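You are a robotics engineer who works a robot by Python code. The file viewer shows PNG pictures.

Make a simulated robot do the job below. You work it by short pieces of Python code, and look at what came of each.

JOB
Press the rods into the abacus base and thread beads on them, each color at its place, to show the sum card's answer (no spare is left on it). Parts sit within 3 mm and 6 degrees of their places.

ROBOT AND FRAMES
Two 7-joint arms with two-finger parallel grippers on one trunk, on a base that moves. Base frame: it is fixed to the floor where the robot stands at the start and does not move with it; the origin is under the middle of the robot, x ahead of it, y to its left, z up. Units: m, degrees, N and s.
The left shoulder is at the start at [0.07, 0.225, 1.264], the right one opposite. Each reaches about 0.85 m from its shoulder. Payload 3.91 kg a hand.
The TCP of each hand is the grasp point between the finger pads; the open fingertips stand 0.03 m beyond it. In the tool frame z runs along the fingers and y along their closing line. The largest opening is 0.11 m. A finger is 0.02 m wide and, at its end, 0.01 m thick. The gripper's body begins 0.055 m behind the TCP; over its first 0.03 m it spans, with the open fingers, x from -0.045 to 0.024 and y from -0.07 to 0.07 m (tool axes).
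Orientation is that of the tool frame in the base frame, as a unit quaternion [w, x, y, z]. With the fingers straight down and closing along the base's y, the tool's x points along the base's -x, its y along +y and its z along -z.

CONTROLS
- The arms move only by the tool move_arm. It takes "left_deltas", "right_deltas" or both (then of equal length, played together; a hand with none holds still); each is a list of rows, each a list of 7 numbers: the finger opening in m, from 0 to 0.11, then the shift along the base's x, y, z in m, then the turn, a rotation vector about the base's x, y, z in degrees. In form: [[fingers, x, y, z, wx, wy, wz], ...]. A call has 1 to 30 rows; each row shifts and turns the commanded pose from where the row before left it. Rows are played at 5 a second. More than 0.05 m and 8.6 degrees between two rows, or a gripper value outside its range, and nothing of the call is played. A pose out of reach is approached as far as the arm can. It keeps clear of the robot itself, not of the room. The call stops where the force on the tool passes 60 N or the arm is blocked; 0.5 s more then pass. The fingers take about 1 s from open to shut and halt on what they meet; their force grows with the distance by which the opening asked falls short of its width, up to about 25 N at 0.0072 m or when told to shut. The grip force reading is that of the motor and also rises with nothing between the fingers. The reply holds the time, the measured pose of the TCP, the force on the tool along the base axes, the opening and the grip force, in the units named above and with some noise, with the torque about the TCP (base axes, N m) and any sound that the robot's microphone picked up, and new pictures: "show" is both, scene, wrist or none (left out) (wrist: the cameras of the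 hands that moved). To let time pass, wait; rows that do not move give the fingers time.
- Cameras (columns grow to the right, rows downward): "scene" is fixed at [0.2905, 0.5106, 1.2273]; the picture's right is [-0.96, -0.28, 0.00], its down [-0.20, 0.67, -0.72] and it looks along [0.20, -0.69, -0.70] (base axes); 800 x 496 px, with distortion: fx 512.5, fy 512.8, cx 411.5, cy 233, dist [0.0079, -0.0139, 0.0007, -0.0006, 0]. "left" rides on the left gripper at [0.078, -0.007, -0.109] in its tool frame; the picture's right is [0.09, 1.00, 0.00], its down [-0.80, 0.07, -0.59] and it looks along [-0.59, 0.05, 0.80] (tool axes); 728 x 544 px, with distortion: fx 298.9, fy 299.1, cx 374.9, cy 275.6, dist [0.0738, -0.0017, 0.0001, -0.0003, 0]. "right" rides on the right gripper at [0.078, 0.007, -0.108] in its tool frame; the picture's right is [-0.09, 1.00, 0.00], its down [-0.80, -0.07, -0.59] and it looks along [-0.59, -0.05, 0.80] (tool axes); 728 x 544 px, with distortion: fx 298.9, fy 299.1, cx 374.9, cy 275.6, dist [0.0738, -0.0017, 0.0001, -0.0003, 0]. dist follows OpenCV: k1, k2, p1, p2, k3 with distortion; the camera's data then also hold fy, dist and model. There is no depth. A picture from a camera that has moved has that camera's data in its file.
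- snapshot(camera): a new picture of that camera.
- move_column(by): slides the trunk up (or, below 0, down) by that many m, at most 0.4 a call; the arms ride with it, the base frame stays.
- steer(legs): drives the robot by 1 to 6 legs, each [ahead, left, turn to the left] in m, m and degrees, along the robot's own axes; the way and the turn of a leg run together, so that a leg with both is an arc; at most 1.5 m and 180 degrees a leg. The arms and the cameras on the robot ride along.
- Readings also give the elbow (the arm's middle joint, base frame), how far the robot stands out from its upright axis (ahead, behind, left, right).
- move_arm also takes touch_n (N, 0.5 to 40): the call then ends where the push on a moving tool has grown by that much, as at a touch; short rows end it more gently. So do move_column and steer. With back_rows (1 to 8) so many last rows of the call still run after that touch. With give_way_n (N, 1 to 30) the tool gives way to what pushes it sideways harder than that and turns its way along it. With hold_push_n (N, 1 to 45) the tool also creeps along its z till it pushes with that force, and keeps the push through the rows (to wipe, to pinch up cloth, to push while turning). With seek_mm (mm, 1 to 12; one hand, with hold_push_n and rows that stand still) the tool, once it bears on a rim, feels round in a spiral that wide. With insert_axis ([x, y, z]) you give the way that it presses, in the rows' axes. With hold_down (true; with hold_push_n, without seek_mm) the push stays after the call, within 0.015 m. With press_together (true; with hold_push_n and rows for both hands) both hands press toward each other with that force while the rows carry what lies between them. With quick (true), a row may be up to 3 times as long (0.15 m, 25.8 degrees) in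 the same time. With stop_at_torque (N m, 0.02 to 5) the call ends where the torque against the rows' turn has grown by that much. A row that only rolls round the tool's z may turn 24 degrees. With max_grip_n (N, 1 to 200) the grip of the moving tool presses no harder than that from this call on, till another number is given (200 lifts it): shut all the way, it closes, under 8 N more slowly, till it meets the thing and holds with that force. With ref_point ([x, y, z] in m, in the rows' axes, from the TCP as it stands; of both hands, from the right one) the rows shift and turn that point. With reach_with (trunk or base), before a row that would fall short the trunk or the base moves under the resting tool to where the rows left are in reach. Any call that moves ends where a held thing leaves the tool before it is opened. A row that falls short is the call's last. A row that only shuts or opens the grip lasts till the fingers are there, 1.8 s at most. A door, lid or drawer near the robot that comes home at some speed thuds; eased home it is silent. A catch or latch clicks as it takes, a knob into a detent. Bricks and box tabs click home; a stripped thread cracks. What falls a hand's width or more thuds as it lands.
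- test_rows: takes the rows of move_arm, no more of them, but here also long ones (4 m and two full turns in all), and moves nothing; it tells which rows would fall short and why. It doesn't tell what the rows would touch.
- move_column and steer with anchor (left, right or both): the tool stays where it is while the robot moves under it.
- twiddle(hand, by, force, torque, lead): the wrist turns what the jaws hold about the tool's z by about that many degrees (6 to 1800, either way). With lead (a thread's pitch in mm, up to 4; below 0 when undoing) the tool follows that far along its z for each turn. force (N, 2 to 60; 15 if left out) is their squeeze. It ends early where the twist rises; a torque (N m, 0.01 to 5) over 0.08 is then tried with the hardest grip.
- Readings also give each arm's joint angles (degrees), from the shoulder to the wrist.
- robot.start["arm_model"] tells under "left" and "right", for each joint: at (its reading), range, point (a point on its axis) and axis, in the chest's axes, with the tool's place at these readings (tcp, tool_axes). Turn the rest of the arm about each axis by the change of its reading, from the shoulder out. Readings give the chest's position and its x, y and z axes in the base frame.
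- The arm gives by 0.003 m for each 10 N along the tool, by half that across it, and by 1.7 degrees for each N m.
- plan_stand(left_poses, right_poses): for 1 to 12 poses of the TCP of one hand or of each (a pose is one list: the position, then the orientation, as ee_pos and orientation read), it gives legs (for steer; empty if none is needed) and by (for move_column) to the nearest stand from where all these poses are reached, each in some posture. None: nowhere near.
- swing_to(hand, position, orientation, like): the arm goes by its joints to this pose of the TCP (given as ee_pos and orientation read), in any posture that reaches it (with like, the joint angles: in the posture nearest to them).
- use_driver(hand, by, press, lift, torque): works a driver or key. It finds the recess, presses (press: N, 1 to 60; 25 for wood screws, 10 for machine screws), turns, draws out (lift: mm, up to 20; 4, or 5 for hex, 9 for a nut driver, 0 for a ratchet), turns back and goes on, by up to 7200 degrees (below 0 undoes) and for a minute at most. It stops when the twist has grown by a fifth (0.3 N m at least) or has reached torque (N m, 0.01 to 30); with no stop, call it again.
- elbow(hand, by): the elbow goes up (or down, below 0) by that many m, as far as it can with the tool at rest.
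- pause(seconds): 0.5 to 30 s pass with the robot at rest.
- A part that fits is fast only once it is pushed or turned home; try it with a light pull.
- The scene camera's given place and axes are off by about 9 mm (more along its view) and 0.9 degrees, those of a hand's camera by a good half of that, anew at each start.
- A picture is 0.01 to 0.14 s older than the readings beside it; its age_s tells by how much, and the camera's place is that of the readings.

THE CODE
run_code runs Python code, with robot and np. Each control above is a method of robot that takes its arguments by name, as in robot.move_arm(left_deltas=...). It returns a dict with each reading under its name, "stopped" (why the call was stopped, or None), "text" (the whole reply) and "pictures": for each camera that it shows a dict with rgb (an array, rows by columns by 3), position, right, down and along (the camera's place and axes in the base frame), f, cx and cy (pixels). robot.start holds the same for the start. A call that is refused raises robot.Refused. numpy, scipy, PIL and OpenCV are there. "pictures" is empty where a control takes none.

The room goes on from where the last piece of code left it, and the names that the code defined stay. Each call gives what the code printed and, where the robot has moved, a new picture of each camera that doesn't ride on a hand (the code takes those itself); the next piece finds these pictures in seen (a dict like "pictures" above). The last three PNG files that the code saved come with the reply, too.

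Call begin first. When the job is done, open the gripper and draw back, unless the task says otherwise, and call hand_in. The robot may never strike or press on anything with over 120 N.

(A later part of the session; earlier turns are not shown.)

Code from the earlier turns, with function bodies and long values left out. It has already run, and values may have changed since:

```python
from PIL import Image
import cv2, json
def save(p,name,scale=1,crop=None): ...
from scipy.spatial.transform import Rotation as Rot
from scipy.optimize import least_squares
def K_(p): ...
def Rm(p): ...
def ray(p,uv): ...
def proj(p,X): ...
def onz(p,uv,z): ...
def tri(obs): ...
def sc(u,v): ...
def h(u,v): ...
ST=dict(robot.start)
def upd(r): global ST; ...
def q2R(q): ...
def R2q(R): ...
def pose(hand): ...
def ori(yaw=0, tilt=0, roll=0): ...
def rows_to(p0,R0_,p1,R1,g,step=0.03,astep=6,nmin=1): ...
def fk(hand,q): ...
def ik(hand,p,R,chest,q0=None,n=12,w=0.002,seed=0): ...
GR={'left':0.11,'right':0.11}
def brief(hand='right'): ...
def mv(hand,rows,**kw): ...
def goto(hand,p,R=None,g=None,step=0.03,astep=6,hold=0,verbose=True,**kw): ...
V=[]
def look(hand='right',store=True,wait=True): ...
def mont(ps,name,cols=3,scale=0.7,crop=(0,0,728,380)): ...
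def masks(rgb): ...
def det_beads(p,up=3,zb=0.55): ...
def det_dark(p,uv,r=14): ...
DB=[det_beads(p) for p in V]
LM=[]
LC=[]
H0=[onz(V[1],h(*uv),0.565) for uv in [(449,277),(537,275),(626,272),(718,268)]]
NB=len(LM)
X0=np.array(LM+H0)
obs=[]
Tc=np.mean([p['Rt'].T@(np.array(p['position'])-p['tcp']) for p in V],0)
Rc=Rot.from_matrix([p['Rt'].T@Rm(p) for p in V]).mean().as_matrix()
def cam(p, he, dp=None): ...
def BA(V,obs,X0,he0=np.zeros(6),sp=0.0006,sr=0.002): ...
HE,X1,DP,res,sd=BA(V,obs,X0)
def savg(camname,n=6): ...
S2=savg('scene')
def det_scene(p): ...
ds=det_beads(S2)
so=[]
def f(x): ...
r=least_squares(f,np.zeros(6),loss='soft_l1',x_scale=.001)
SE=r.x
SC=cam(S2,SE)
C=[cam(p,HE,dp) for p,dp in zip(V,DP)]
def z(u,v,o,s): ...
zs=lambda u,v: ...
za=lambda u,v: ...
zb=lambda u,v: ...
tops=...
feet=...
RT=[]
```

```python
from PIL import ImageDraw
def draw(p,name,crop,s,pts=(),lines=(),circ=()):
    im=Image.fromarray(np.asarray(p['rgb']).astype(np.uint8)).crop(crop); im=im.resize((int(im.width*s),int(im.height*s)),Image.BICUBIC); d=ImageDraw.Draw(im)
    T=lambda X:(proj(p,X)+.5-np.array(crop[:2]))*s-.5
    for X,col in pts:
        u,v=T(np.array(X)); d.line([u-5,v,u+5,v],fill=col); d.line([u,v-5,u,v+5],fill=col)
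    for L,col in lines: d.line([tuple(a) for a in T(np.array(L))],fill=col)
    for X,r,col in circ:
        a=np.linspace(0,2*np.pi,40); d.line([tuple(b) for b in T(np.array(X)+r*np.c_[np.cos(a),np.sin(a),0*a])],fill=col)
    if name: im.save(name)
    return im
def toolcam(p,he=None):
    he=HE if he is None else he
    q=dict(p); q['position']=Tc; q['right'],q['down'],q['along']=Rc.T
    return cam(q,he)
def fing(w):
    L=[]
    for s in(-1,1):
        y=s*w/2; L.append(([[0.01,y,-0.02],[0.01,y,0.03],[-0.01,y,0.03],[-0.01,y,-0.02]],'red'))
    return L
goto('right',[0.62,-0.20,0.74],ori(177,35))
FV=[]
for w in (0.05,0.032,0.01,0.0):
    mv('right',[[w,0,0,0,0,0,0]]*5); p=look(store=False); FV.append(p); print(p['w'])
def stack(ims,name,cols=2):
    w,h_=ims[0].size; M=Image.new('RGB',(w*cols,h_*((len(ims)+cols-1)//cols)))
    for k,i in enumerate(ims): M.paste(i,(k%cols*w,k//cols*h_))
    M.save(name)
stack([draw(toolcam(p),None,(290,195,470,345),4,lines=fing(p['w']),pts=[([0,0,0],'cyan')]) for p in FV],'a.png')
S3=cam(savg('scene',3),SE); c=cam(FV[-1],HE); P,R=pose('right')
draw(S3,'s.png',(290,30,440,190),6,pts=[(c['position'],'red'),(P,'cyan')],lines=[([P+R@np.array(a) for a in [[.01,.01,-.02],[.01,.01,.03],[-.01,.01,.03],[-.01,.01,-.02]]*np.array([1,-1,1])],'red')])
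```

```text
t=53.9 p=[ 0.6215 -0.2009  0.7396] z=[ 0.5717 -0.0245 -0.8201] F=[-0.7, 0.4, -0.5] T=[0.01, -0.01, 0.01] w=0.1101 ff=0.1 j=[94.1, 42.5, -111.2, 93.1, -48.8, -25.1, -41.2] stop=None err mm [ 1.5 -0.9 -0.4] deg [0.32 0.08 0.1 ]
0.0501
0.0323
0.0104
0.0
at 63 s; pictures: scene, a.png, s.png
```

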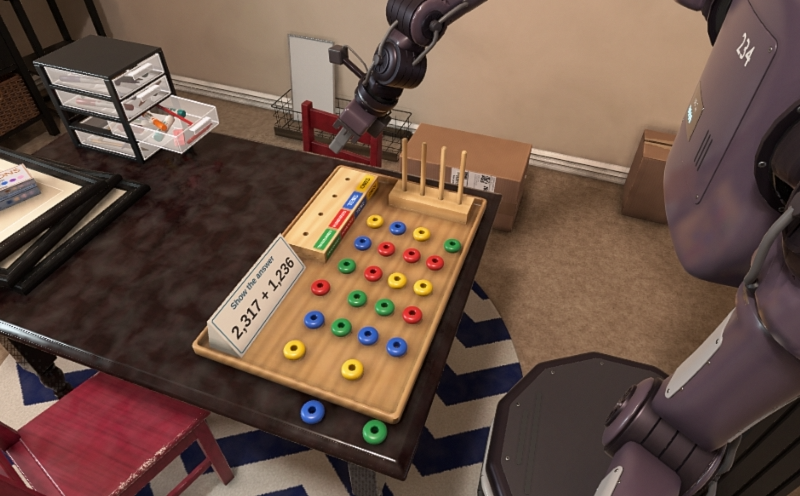

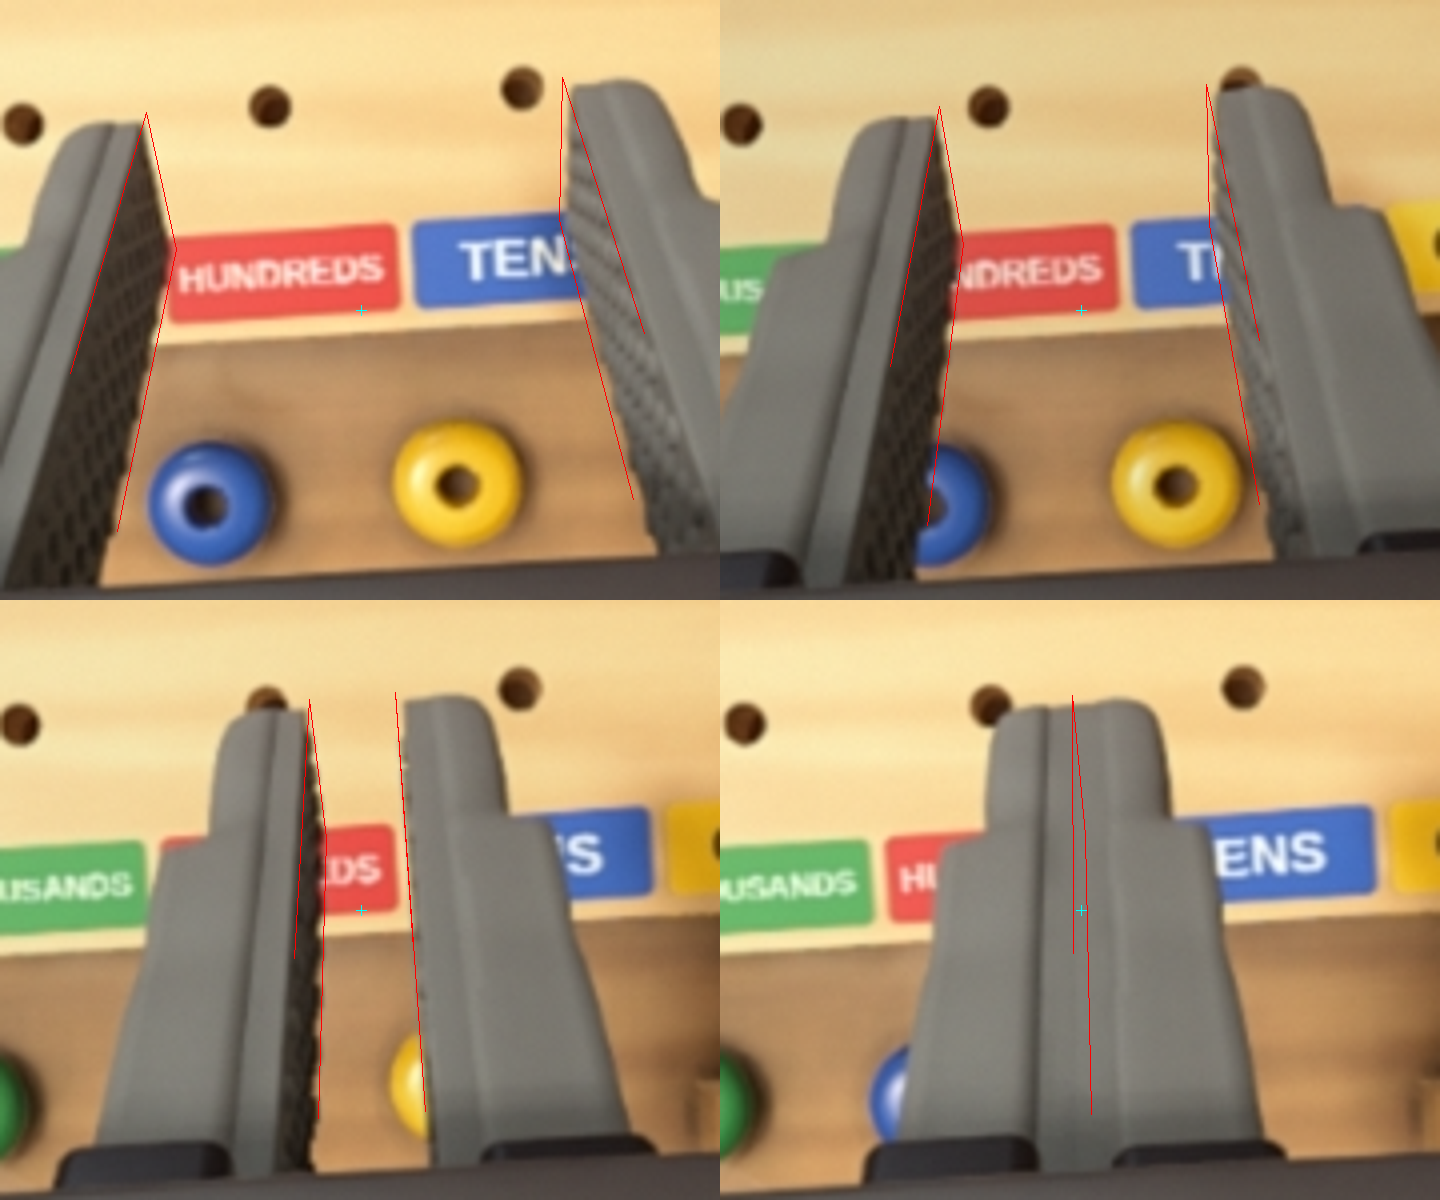

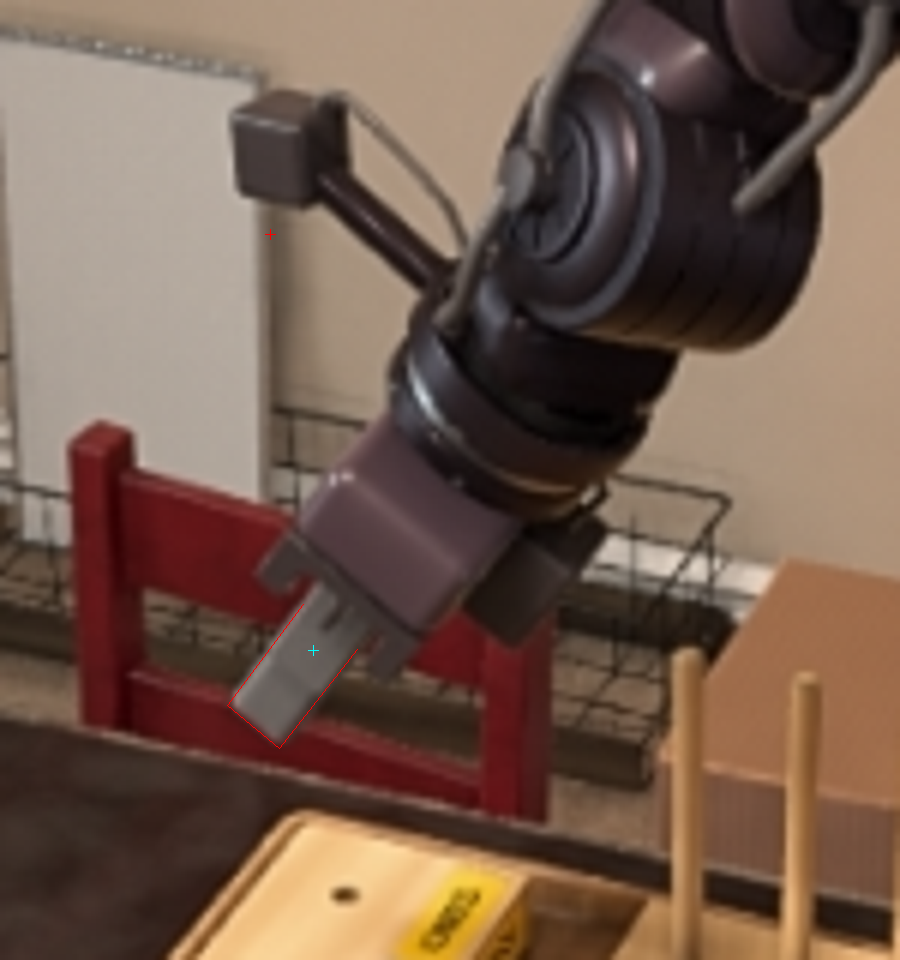

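```python
HOLE=X1[22:26].copy()
RR=ori(177,20)
def path_rows(hand,wps,g,step=0.045,astep=8):
    p0,R0_=pose(hand); rows=[]
    for p,R in wps:
        rows+=rows_to(p0,R0_,p,R,g,step,astep); p0,R0_=np.array(p,float),R
    return rows
wps=[([0.414,-0.295,0.76],RR),([0.414,-0.295,0.66],RR),([0.414,-0.295,0.74],RR),([0.42,-0.22,0.74],RR),([0.674,-0.115,0.74],RR),([0.674,-0.115,0.65],RR)]
rows=path_rows('right',wps,0.04); print(len(rows),robot.test_rows(right_deltas=rows)['text'])
def servo(hand,p,R,g=None,tol=0.0005,n=3,verbose=False):
    # settle onto a pose using averaged readings
    for k in range(n):
        P,Q=meas(hand)
        e=np.array(p)-P; w=Rot.from_matrix(R@Q.T).as_rotvec(degrees=True)
        if verbose: print('  servo',np.round(e*1000,2),np.round(w,2))
        if np.linalg.norm(e)<tol and np.linalg.norm(w)<0.25: break
        gg=GR[hand] if g is None else g
        mv(hand,[[gg,*map(float,e),*map(float,w)],[gg,0,0,0,0,0,0]])
    return P,Q
def meas(hand,n=3):
    Ps=[];Rs=[]
    for k in range(n):
        mv(hand,[[GR[hand],0,0,0,0,0,0]]); P,R=pose(hand); Ps.append(P);Rs.append(R)
    return np.mean(Ps,0),Rot.from_matrix(Rs).mean().as_matrix()
goto('right',[0.414,-0.295,0.76],RR,g=0.04)
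for k in range(8):
    mv('right',[[0.04,0,0,0,0,0,0]]); print(ST['clock'],ST['right_ee_pos'],ST['right_orientation'],ST['right_contact_force'])
p=look(); c=cam(p,HE)
draw(c,'a.png',(230,100,530,350),4,pts=[(X,'red') for X in RT],circ=[(X,0.005,'cyan') for X in RT])
```

```text
22 every row is in reach
t=65.2 p=[ 0.4144 -0.2923  0.7593] z=[ 0.348  -0.0203 -0.9373] F=[-0.1, 0.1, -0.7] T=[-0.02, 0.01, 0.0] w=0.0398 ff=0.1 j=[103.6, 77.5, -112.0, 129.3, -68.9, -19.5, -38.6] stop=None err mm [ 0.4  2.7 -0.7] deg [-0.21 -0.39  0.17]
65.5 [0.4144, -0.2923, 0.7593] [0.006, 0.984, -0.024, 0.177] [0.2, -0.6, -0.5]
65.8 [0.4144, -0.2923, 0.7593] [0.006, 0.984, -0.024, 0.177] [0.2, 0.1, 0.0]
66.1 [0.4144, -0.2923, 0.7593] [0.006, 0.984, -0.024, 0.177] [0.5, -0.1, 0.1]
66.4 [0.4144, -0.2923, 0.7593] [0.006, 0.984, -0.024, 0.177] [0.6, 0.0, 0.1]
66.7 [0.4144, -0.2923, 0.7593] [0.006, 0.984, -0.024, 0.177] [-0.3, 0.0, 0.1]
67.0 [0.4144, -0.2923, 0.7593] [0.006, 0.984, -0.024, 0.177] [0.2, -0.1, -0.3]
67.3 [0.4144, -0.2923, 0.7593] [0.006, 0.984, -0.024, 0.177] [0.3, -0.6, 0.4]
67.6 [0.4144, -0.2923, 0.7593] [0.006, 0.984, -0.024, 0.177] [-0.5, -0.7, 0.7]
at 68 s; pictures: scene, a.png
```

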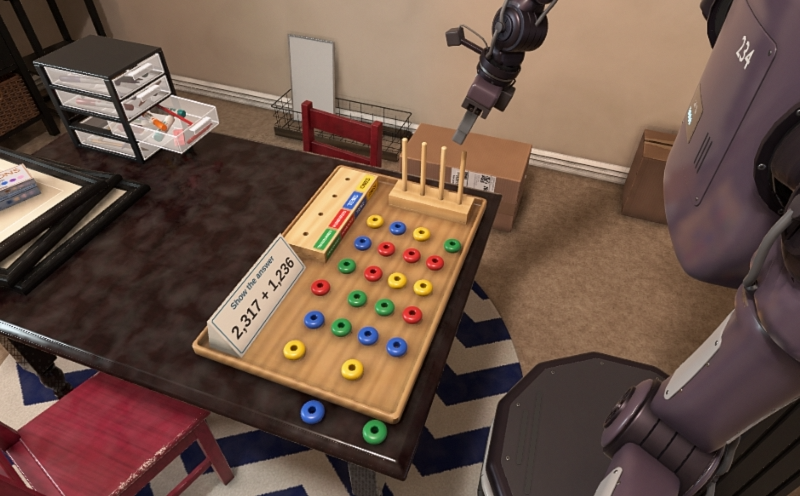

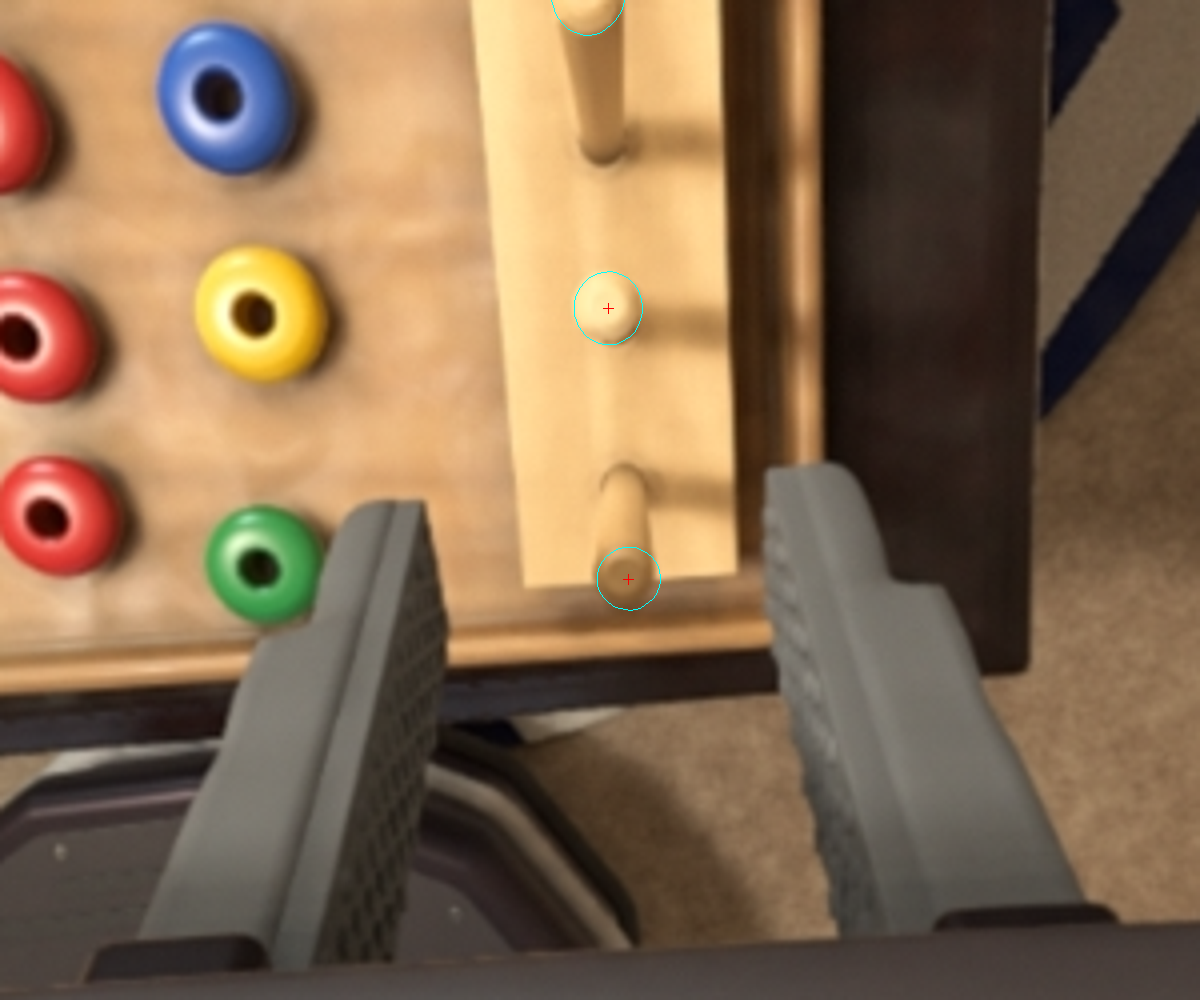

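```python
def servo(hand,p,R,g=None,tol=0.0004,atol=0.2,n=5,verbose=False,gain=1.0):
    for k in range(n+1):
        P,Q=pose(hand)
        e=np.array(p)-P; w=Rot.from_matrix(R@Q.T).as_rotvec(degrees=True)
        if verbose: print('  servo',np.round(e*1000,2),np.round(w,2))
        if (np.linalg.norm(e)<tol and np.linalg.norm(w)<atol) or k==n: break
        gg=GR[hand] if g is None else g
        mv(hand,[[gg,*map(float,e*gain),*map(float,w*gain)],[gg,0,0,0,0,0,0]])
    return e,w
G=np.array([0.4142,-0.2955,0.660])
servo('right',G+[0,0,0.1],RR,verbose=True)
goto('right',G,RR,step=0.015,touch_n=6)
servo('right',G,RR,verbose=True)
p=look(); c=cam(p,HE)
draw(c,'a.png',(230,150,530,400),4,pts=[(X,'red') for X in RT],circ=[(X,0.005,'cyan') for X in RT])
print(brief())
```

```text
servo [-0.2 -3.2  0.7] [ 0.21  0.39 -0.17]
  servo [ 1.1  0.6 -0.6] [-0.05 -0.3  -0.1 ]
  servo [-1.5  0.  -1.9] [-0.01  0.06  0.37]
  servo [ 0.5 -0.3  0.4] [ 0.06 -0.08 -0.08]
  servo [ 0.5 -0.3  0.4] [ 0.06 -0.08 -0.08]
  servo [-1.2 -0.4  0.1] [ 0.07  0.05 -0.08]
t=75.2 p=[ 0.4147 -0.2976  0.6609] z=[ 0.3403 -0.0185 -0.9401] F=[0.1, -0.6, 0.2] T=[0.0, -0.02, -0.01] w=0.0398 ff=0.1 j=[89.1, 73.5, -118.7, 120.2, -48.5, -28.2, -49.5] stop=None err mm [ 0.5 -2.1  0.9] deg [-0.06  0.08  0.08]
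  servo [-0.5  2.1 -0.9] [ 0.06 -0.08 -0.08]
  servo [-0.5 -0.3 -0.2] [ 0.07  0.05 -0.08]
  servo [ 1.3 -0.2  0.3] [-0.22 -0.07  0.22]
  servo [0.9 0.1 0.2] [-0.22 -0.07  0.22]
  servo [-0.6 -0.4  0.8] [ 0.45  0.16 -0.24]
  servo [ 0.6 -1.1 -0.4] [-0.13  0.17 -0.23]
t=79.6 p=[ 0.4134 -0.2944  0.6603] z=[ 0.3444 -0.0143 -0.9387] F=[0.4, -0.6, -0.5] T=[-0.06, -0.03, 0.03] w=0.0398 ff=0.1 j=[88.7, 73.5, -118.5, 120.5, -48.1, -28.5, -49.6] stop=None
at 80 s; pictures: scene, a.png
```

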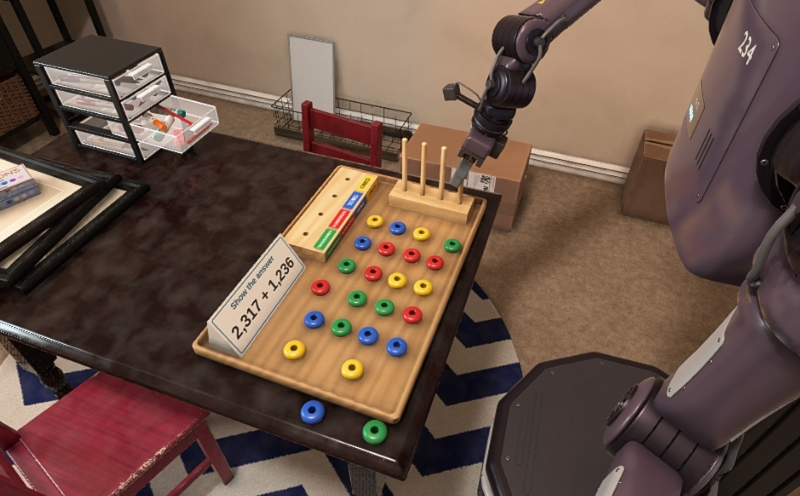

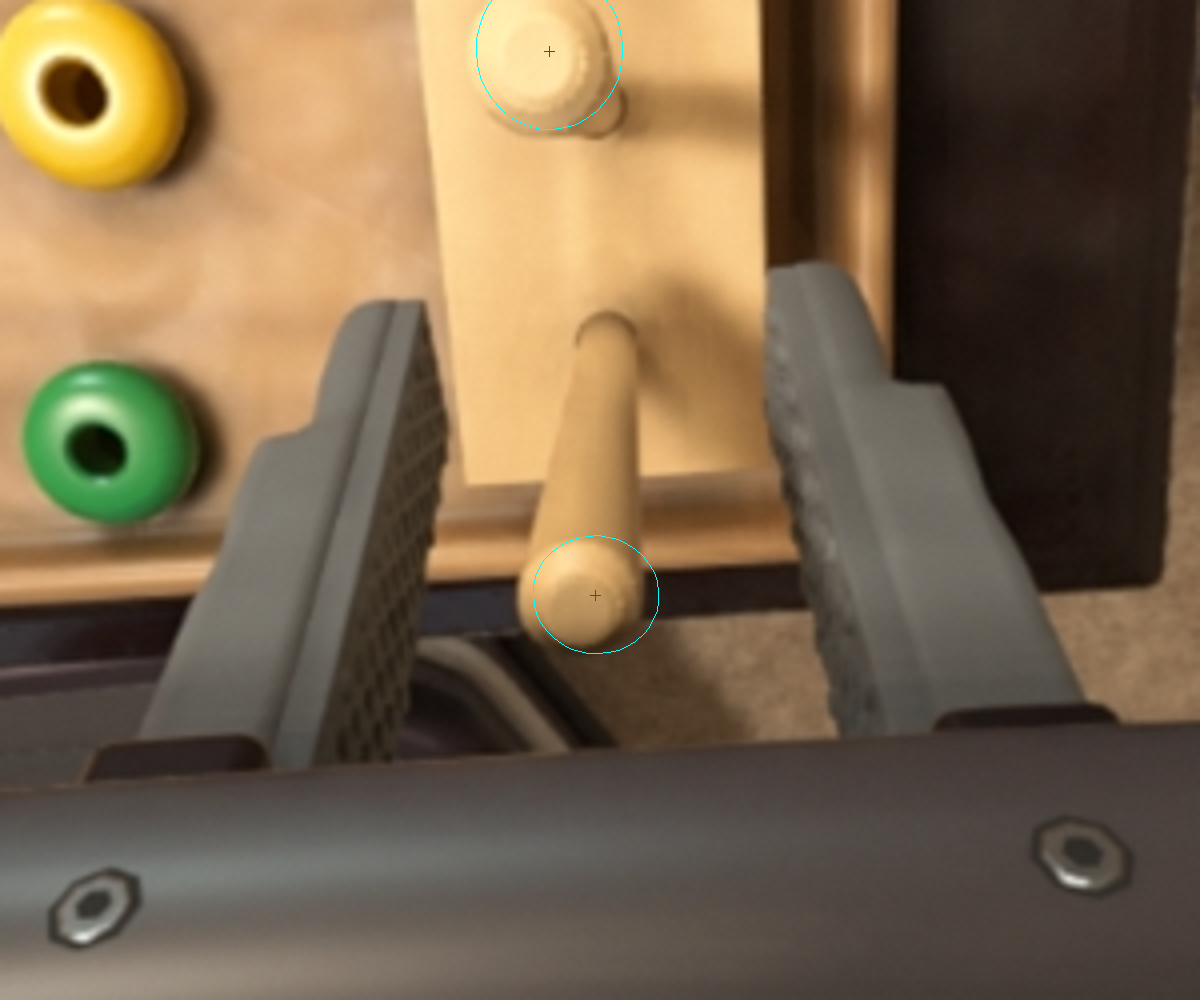

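```python
GONE=set([21]); 
def locate(p,use_holes=(0,1,2,3),verbose=False,sp=0.0008,sr=0.002):
    c=cam(p,HE); o=[]
    for d in det_beads(p):
        X=onz(c,d['uv'],0.5463); k=int(np.argmin(np.linalg.norm(X1[:NB]-X,axis=1)))
        if np.linalg.norm(X1[k]-X)<0.006 and LC[k]==d['c'] and k not in GONE:
            # silhouette centre, taken on the bead's plane
            Y=onz(c,d['pts'],X1[k][2]); (ex,ey),_,_=cv2.fitEllipse((Y[:,:2]*1000).astype(np.float32))
            o.append((k,proj(c,[ex/1000,ey/1000,X1[k][2]]),0.5 if d['c']=='y' else 0.3))
    for k in use_holes:
        uv=proj(c,HOLE[k]); dist=(HOLE[k]-c['position'])@c['along']
        b=det_dark(p,uv,int(299*0.0055/dist*1.5+5))
        if b and np.linalg.norm(b[0]-uv)<6: o.append((22+k,b[0],0.25))
    def f(x): 
        c=cam(p,HE,x); return np.concatenate([(proj(c,X1[k])-uv)/s for k,uv,s in o]+[x/np.r_[[sp]*3,[sr]*3]])
    r=least_squares(f,np.zeros(6),loss='soft_l1',f_scale=1.5,x_scale=.001)
    if verbose: print('  loc n',len(o),'dp',(r.x[:3]*1000).round(2),np.degrees(r.x[3:]).round(2),'rms',np.sqrt(np.mean(r.fun[:-6]**2)).round(2) if o else None)
    c=cam(p,HE,r.x); c['tcp']=p['tcp']+r.x[:3]; c['Rt']=Rot.from_rotvec(r.x[3:]).as_matrix()@p['Rt']; c['n']=len(o)
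    return c
def gray(p): return np.asarray(p['rgb']).astype(np.float32).mean(2)
def shift(p0,p1,box):
    a=gray(p0)[box[1]:box[3],box[0]:box[2]]; b=gray(p1)[box[1]:box[3],box[0]:box[2]]
    W=np.eye(2,3,dtype=np.float32); _,W=cv2.findTransformECC(a,b,W,cv2.MOTION_TRANSLATION,(3,100,1e-6),None,3); return W[:,2]
pref=look(store=False); cum=np.zeros(3)
for d in [(0,1,0),(0,-1,0),(0,-1,0),(0,.3,0),(0,.3,0),(0,.4,0),(1,0,0),(-1,0,0),(0,0,3),(0,0,-3)]:
    d=np.array(d)/1000; cum+=d
    mv('right',[[0.04,*d,0,0,0]]); p=look(store=False); c=locate(p)
    print('cmd',cum*1000,'read',((p['tcp']-G)*1000).round(1),'loc',((c['tcp']-G)*1000).round(2),c['n'],'rod px',shift(pref,p,(352,275,398,320)).round(2),'bead px',shift(pref,p,(230,232,285,288)).round(2))
```

```text
cmd [0. 1. 0.] read [-0.2  1.2  0.2] loc [0.15 1.65 0.32] 7 rod px [3.36 0.4 ] bead px [1.38 0.23]
cmd [0. 0. 0.] read [-0.2  0.   0. ] loc [ 0.76 -1.03 -0.67] 7 rod px [-0.45  0.43] bead px [-0.2   0.38]
cmd [ 0. -1.  0.] read [-0.2  0.1  0. ] loc [ 0.79 -0.95 -0.57] 7 rod px [-0.21  0.43] bead px [-0.12  0.35]
cmd [ 0.  -0.7  0. ] read [-0.2  0.1  0. ] loc [ 0.8  -0.91 -0.6 ] 7 rod px [-0.28  0.42] bead px [-0.14  0.32]
cmd [ 0.  -0.4  0. ] read [-0.2  0.1  0. ] loc [ 0.8  -0.91 -0.58] 7 rod px [-0.32  0.41] bead px [-0.15  0.36]
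cmd [ 0. -0.  0.] read [-0.2  0.1  0. ] loc [ 0.82 -0.9  -0.58] 7 rod px [-0.27  0.41] bead px [-0.14  0.36]
cmd [ 1. -0.  0.] read [1.2 0.1 0.4] loc [ 2.71 -1.67 -0.34] 7 rod px [0.26 1.33] bead px [0.17 1.02]
cmd [ 0. -0.  0.] read [-0.6  1.7 -0.4] loc [-0.33  0.71 -0.81] 6 rod px [2.04 0.25] bead px [0.82 0.19]
cmd [ 0. -0.  3.] read [0.  0.2 1.6] loc [0.84 0.25 1.24] 7 rod px [ 1.35 -1.58] bead px [ 1.98 -0.51]
cmd [ 0. -0.  0.] read [-0.1 -0.1  0.7] loc [ 0.4  -1.24  0.28] 7 rod px [ 0.31 -0.04] bead px [ 0.09 -0.07]
at 89 s; pictures: scene
```

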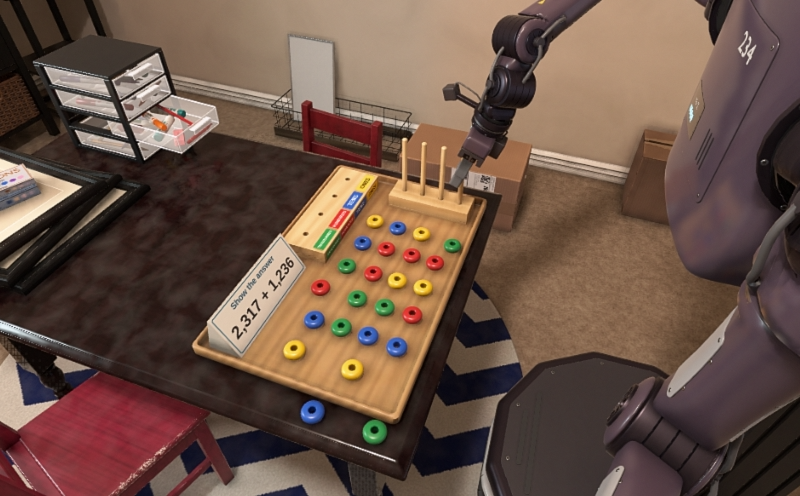

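```python
mv('right',[[0.016,0,0,0,0,0,0]]*2)
mv('right',[[0.0,0,0,0,0,0,0]]*4); print(brief())
pg=look(); cg=locate(pg,verbose=True); print(cg['tcp'])
for k in range(4):
    r=mv('right',[[0.0,0,0,0.005,0,0,0]]*2,touch_n=12); print(brief())
    if r['stopped']: break
p=look(); c=locate(p,verbose=True)
stack([draw(q,None,(300,180,450,340),4.5) for q in (cg,c)],'a.png')
save(savg('scene',3),'s.png',7,(390,110,510,240))
```

```text
t=92.0 p=[ 0.4143 -0.296   0.6608] z=[ 0.3425 -0.0153 -0.9394] F=[-0.2, -0.3, 0.2] T=[0.0, 0.01, 0.01] w=0.0091 ff=25.1 j=[88.5, 73.6, -118.3, 120.4, -48.0, -28.5, -49.5] stop=None
  loc n 7 dp [ 0.62 -0.45 -1.49] [-0.12  0.01 -0.  ] rms 1.02
[ 0.4149 -0.2965  0.6593]
t=93.4 p=[ 0.4127 -0.2949  0.6702] z=[ 0.3425 -0.0153 -0.9394] F=[0.6, 0.3, 0.2] T=[0.02, 0.04, -0.01] w=0.0091 ff=24.8 j=[89.5, 74.5, -117.3, 121.6, -50.2, -28.0, -48.6] stop=None
t=94.2 p=[ 0.4145 -0.2944  0.6801] z=[ 0.3425 -0.015  -0.9394] F=[-1.2, -0.4, -0.6] T=[0.02, 0.03, -0.04] w=0.0091 ff=24.9 j=[90.5, 74.7, -116.3, 122.2, -52.4, -27.3, -47.5] stop=None
t=95.0 p=[ 0.4136 -0.2966  0.6903] z=[ 0.3426 -0.0133 -0.9394] F=[-0.2, 0.6, 0.1] T=[-0.01, 0.0, 0.01] w=0.0091 ff=24.9 j=[91.6, 75.7, -115.4, 123.4, -54.4, -26.7, -46.7] stop=None
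t=96.0 p=[ 0.4143 -0.2951  0.7002] z=[ 0.3426 -0.0133 -0.9394] F=[-1.3, 0.4, 0.2] T=[0.01, -0.04, -0.03] w=0.0091 ff=25.3 j=[98.5, 75.8, -119.8, 125.0, -56.5, -25.1, -44.5] stop=None
  loc n 10 dp [-0.72 -0.39  0.34] [-0.09 -0.01  0.03] rms 0.72
at 97 s; pictures: scene, a.png, s.png
```

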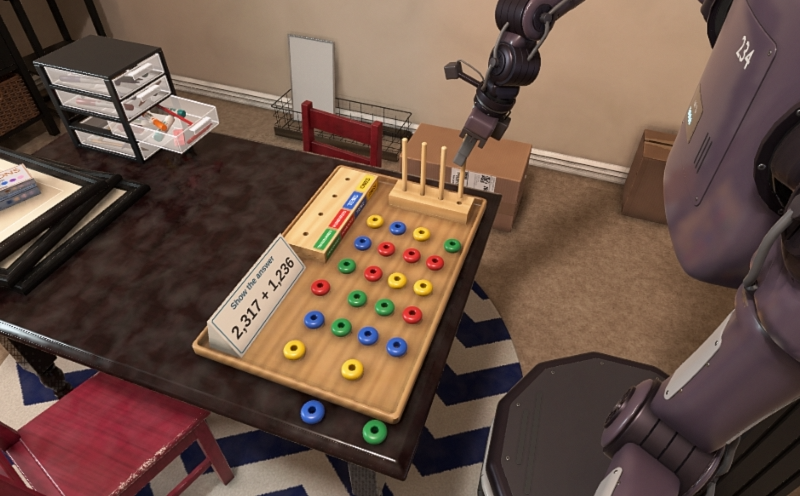

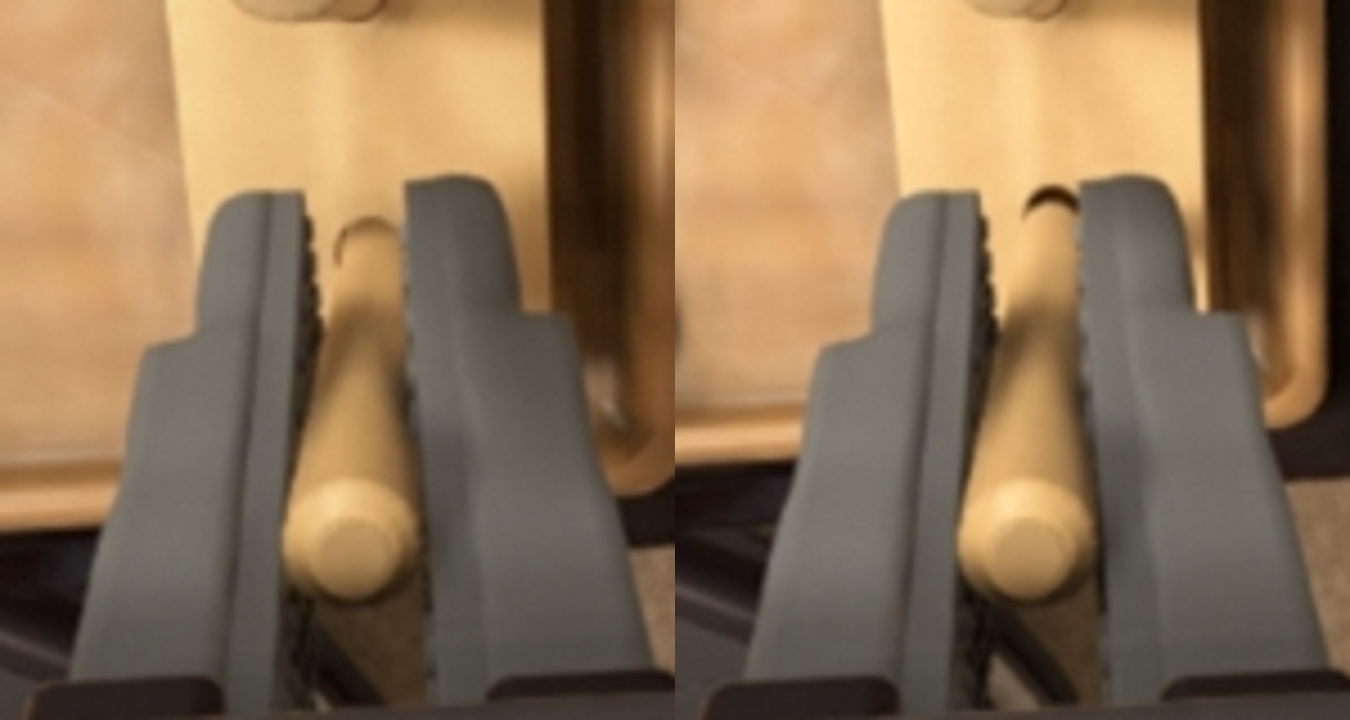

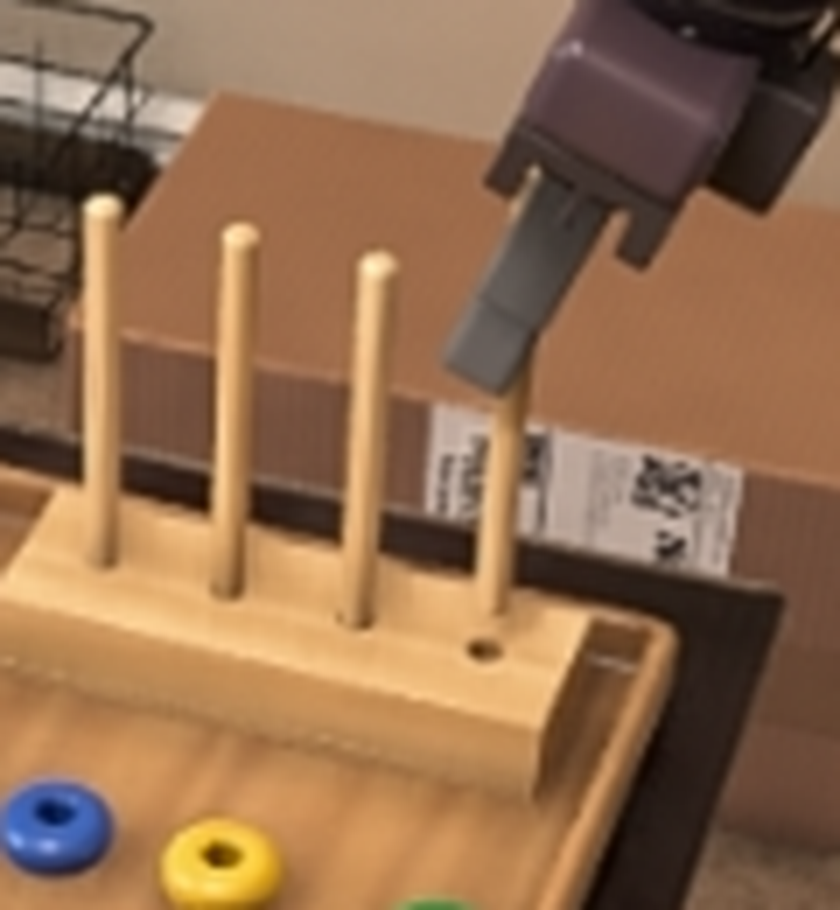

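```python
def zz(u,v): return z(u,v,(390,110),7)
o,d=ray(SC,zz(491,610)); P=c['tcp']
t=(P[1]-o[1])/d[1]; print('tip by scene',o+t*d,'tcp',P)
TIP=cg['Rt'].T@(np.array([0.4142,-0.2959,0.5445])-cg['tcp']); print(TIP)
UP=cg['Rt'].T@np.array([0,0,1.])
def via(hand,wps,g=None,step=0.035,astep=6,**kw):
    g=GR[hand] if g is None else g
    rows=path_rows(hand,wps,g,step,astep)
    t=robot.test_rows(**{hand+'_deltas':rows[:30]})['text']
    if 'every row' not in t: raise Exception(t)
    for i in range(0,len(rows),30):
        r=mv(hand,rows[i:i+30],**kw)
        if r['stopped']: raise Exception(r['stopped'])
    return r
via('right',[([0.414,-0.295,0.745],RR),([0.43,-0.23,0.745],RR),([0.62,-0.24,0.745],RR),([*HOLE[3][:2],0.745],RR),([*HOLE[3][:2],0.705],RR)])
p=look(); c=locate(p,use_holes=(0,1,2),verbose=True); print(brief())
def rodview(c,k,name='a.png'):
    tip=c['tcp']+c['Rt']@TIP
    print('tip - hole mm',((tip-HOLE[k])*1000).round(1))
    a=draw(c,None,(320,190,440,330),6,circ=[(HOLE[k],0.0054,'red'),(tip+[0,0,0.003],0.005,'cyan')])
    s=cam(savg('scene',3),SE); u,v=proj(s,HOLE[k]).astype(int)
    b=draw(s,None,(u-30,v-52,u+30,v+18),12,circ=[(HOLE[k],0.0054,'red'),(tip+[0,0,0.003],0.005,'cyan'),(tip+[0,0,0.06],0.005,'cyan')])
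    stack([a,b],name)
rodview(c,3)
```

```text
tip by scene [ 0.4135 -0.2955  0.5836] tcp [ 0.4133 -0.2955  0.7002]
[-0.0401 -0.0003  0.1076]
  loc n 8 dp [ 0.33 -0.65 -0.44] [-0.03 -0.1   0.06] rms 0.76
t=100.4 p=[ 0.663  -0.3001  0.7045] z=[ 0.3426 -0.013  -0.9394] F=[0.3, -0.3, 0.0] T=[0.01, -0.02, -0.03] w=0.0091 ff=25.0 j=[91.8, 37.6, -113.0, 64.4, -53.4, 0.2, -57.0] stop=None
tip - hole mm [ 0.1  0.8 20.6]
at 100 s; pictures: scene, a.png
```

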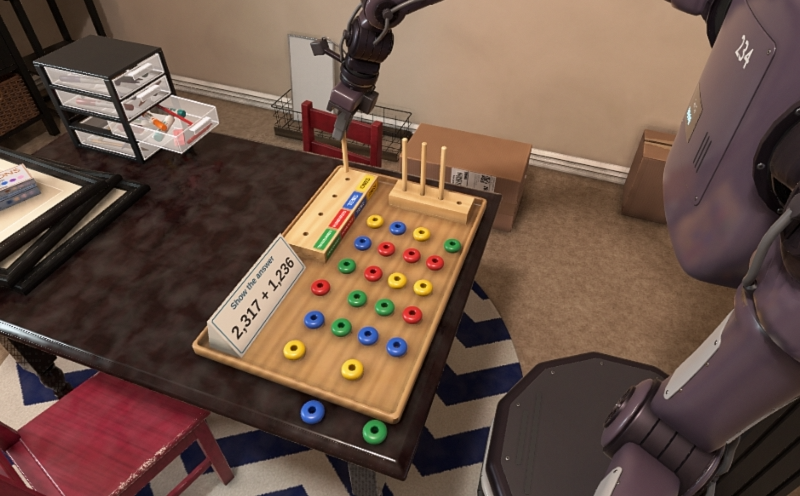

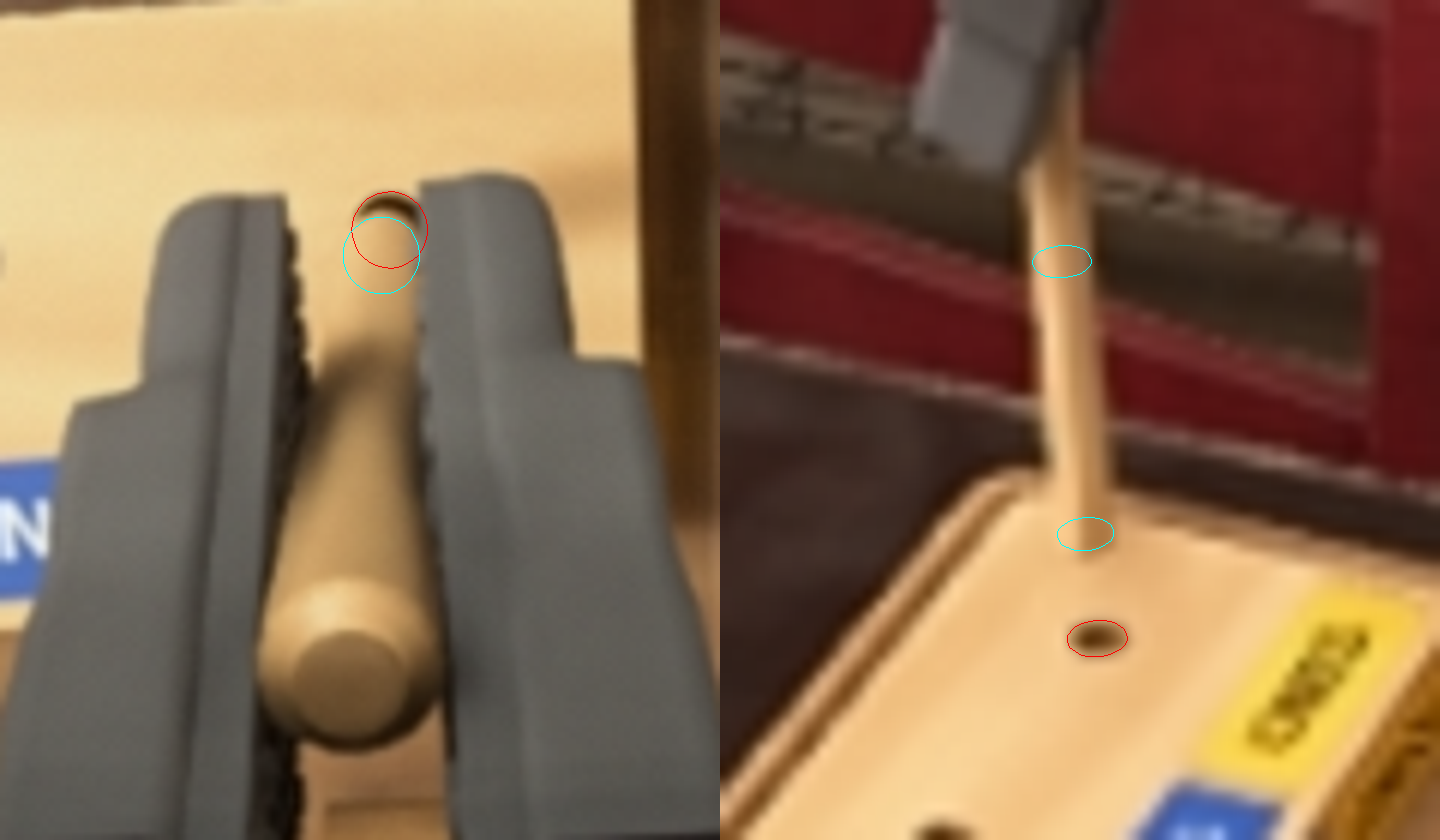

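```python
mv('right',[[0,-0.0002,-0.0002,-0.0055,0,0,0]]*3,touch_n=5)
p=look(); c=locate(p,use_holes=(0,1,2),verbose=True); tip=c['tcp']+c['Rt']@TIP; print((tip-HOLE[3])*1000,brief())
for k in range(7):
    r=mv('right',[[0,0,0,-0.002,0,0,0]]*2,touch_n=6); print(brief())
    if r['stopped'] or abs(ST['right_contact_force'][2])>6: print(r['text']); break
p=look(); c=locate(p,use_holes=(0,1,2),verbose=True); rodview(c,3); print(brief())
```

```text
loc n 6 dp [-0.04 -0.75 -0.6 ] [-0.18 -0.01 -0.04] rms 0.59
[-2.3438  0.6852  4.2565] t=102.0 p=[ 0.6611 -0.2999  0.6883] z=[ 0.3426 -0.0133 -0.9394] F=[0.2, -0.6, -0.2] T=[0.01, 0.0, -0.01] w=0.0091 ff=24.7 j=[89.8, 37.1, -113.2, 63.4, -51.6, -0.2, -57.3] stop=None
t=102.7 p=[ 0.6617 -0.3004  0.6854] z=[ 0.3426 -0.013  -0.9394] F=[0.4, -0.3, 0.0] T=[-0.02, 0.02, -0.01] w=0.0091 ff=24.4 j=[89.4, 36.9, -113.2, 62.9, -51.3, -0.2, -57.4] stop=None
t=103.6 p=[ 0.6621 -0.3016  0.6808] z=[ 0.3426 -0.013  -0.9394] F=[-0.1, -0.8, 0.5] T=[0.03, 0.01, -0.04] w=0.0091 ff=24.4 j=[89.0, 36.8, -113.3, 62.5, -50.8, -0.2, -57.6] stop=None
t=104.5 p=[ 0.662  -0.3012  0.6761] z=[ 0.3404 -0.0133 -0.9402] F=[-0.4, -0.7, 0.8] T=[-0.02, -0.01, 0.02] w=0.0091 ff=24.8 j=[88.5, 36.5, -113.4, 62.0, -50.4, -0.1, -57.7] stop=None
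t=105.4 p=[ 0.6624 -0.3009  0.6728] z=[ 0.3426 -0.013  -0.9394] F=[0.1, 0.9, 0.5] T=[-0.03, 0.0, 0.0] w=0.0091 ff=25.3 j=[88.0, 36.3, -113.4, 61.7, -50.0, -0.2, -57.8] stop=None
t=106.1 p=[ 0.6615 -0.3013  0.6688] z=[ 0.3386 -0.0129 -0.9409] F=[-1.1, 0.6, 1.3] T=[-0.02, 0.08, -0.03] w=0.0091 ff=24.7 j=[87.6, 35.9, -113.5, 60.8, -49.8, 0.2, -58.0] stop=None
t=106.9 p=[ 0.6625 -0.3017  0.6663] z=[ 0.3425 -0.0169 -0.9394] F=[-1.5, -0.8, 2.6] T=[-0.1, 0.07, -0.01] w=0.0091 ff=24.8 j=[87.2, 35.8, -113.5, 60.8, -49.4, -0.3, -57.9] stop=None
t=108.1 p=[ 0.6627 -0.3017  0.6664] z=[ 0.3424 -0.0192 -0.9394] F=[-1.9, 0.5, 1.2] T=[-0.08, 0.05, -0.01] w=0.0091 ff=25.2 j=[87.2, 35.7, -113.4, 60.7, -49.5, -0.2, -58.0] stop=stopped in row 2 (right hand): the force on the tool changed by as much as was asked; the commanded pose now lies on the row's line, as far along as the tool got
clock: 108.1
left_ee_pos: [0.3594, 0.6192, 0.7003]
left_orientation: [0.35, -0.351, 0.856, 0.148]
left_contact_force: [-0.5, 0.5, 0.3]
left_torque: [-0.02, 0.0, -0.02]
left_grip_width: 0.1101
left_finger_force: 0.0
left_joint angles: [5.8, -5.3, 65.1, 110.3, -19.2, -64.5, -2.7]
left_elbow: [0.1098, 0.2182, 0.7465]
right_ee_pos: [0.6627, -0.3017, 0.6664]
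right_orientation: [0.005, 0.984, -0.027, 0.174]
right_contact_force: [-1.9, 0.5, 1.2]
right_torque: [-0.08, 0.05, -0.01]
right_grip_width: 0.0091
right_finger_force: 25.2
right_joint angles: [87.2, 35.7, -113.4, 60.7, -49.5, -0.2, -58.0]
right_elbow: [0.32, -0.3844, 1.0217]
right joints allow a turn about the tool's z of: [360.0, -130.0]
trunk travel left (down, up): [-0.537, 0.403]
robot x, y, heading: [0.0009, -0.0001, -0.1]
stands out: [0.717, 0.265, 0.686, 0.456]
chest position: [-0.0012, 0.0022, 1.0414]
chest axes: [[1.0, -0.001, 0.0005], [0.001, 1.0, -0.0033], [-0.0005, 0.0033, 1.0]]
stopped in row 2 (right hand): the force on the tool changed by as much as was asked; the commanded pose now lies on the row's line, as far along as the tool got
  loc n 4 dp [ 0.57  0.08 -0.08] [-0.12 -0.11 -0.11] rms 0.56
tip - hole mm [  0.1  -0.8 -17.1]
t=108.6 p=[ 0.6628 -0.3017  0.6664] z=[ 0.3424 -0.0192 -0.9394] F=[-2.5, 0.0, 0.9] T=[-0.09, 0.11, -0.01] w=0.0091 ff=25.0 j=[87.2, 35.7, -113.4, 60.6, -49.6, -0.2, -58.0] stop=None
at 109 s; pictures: scene, a.png
```

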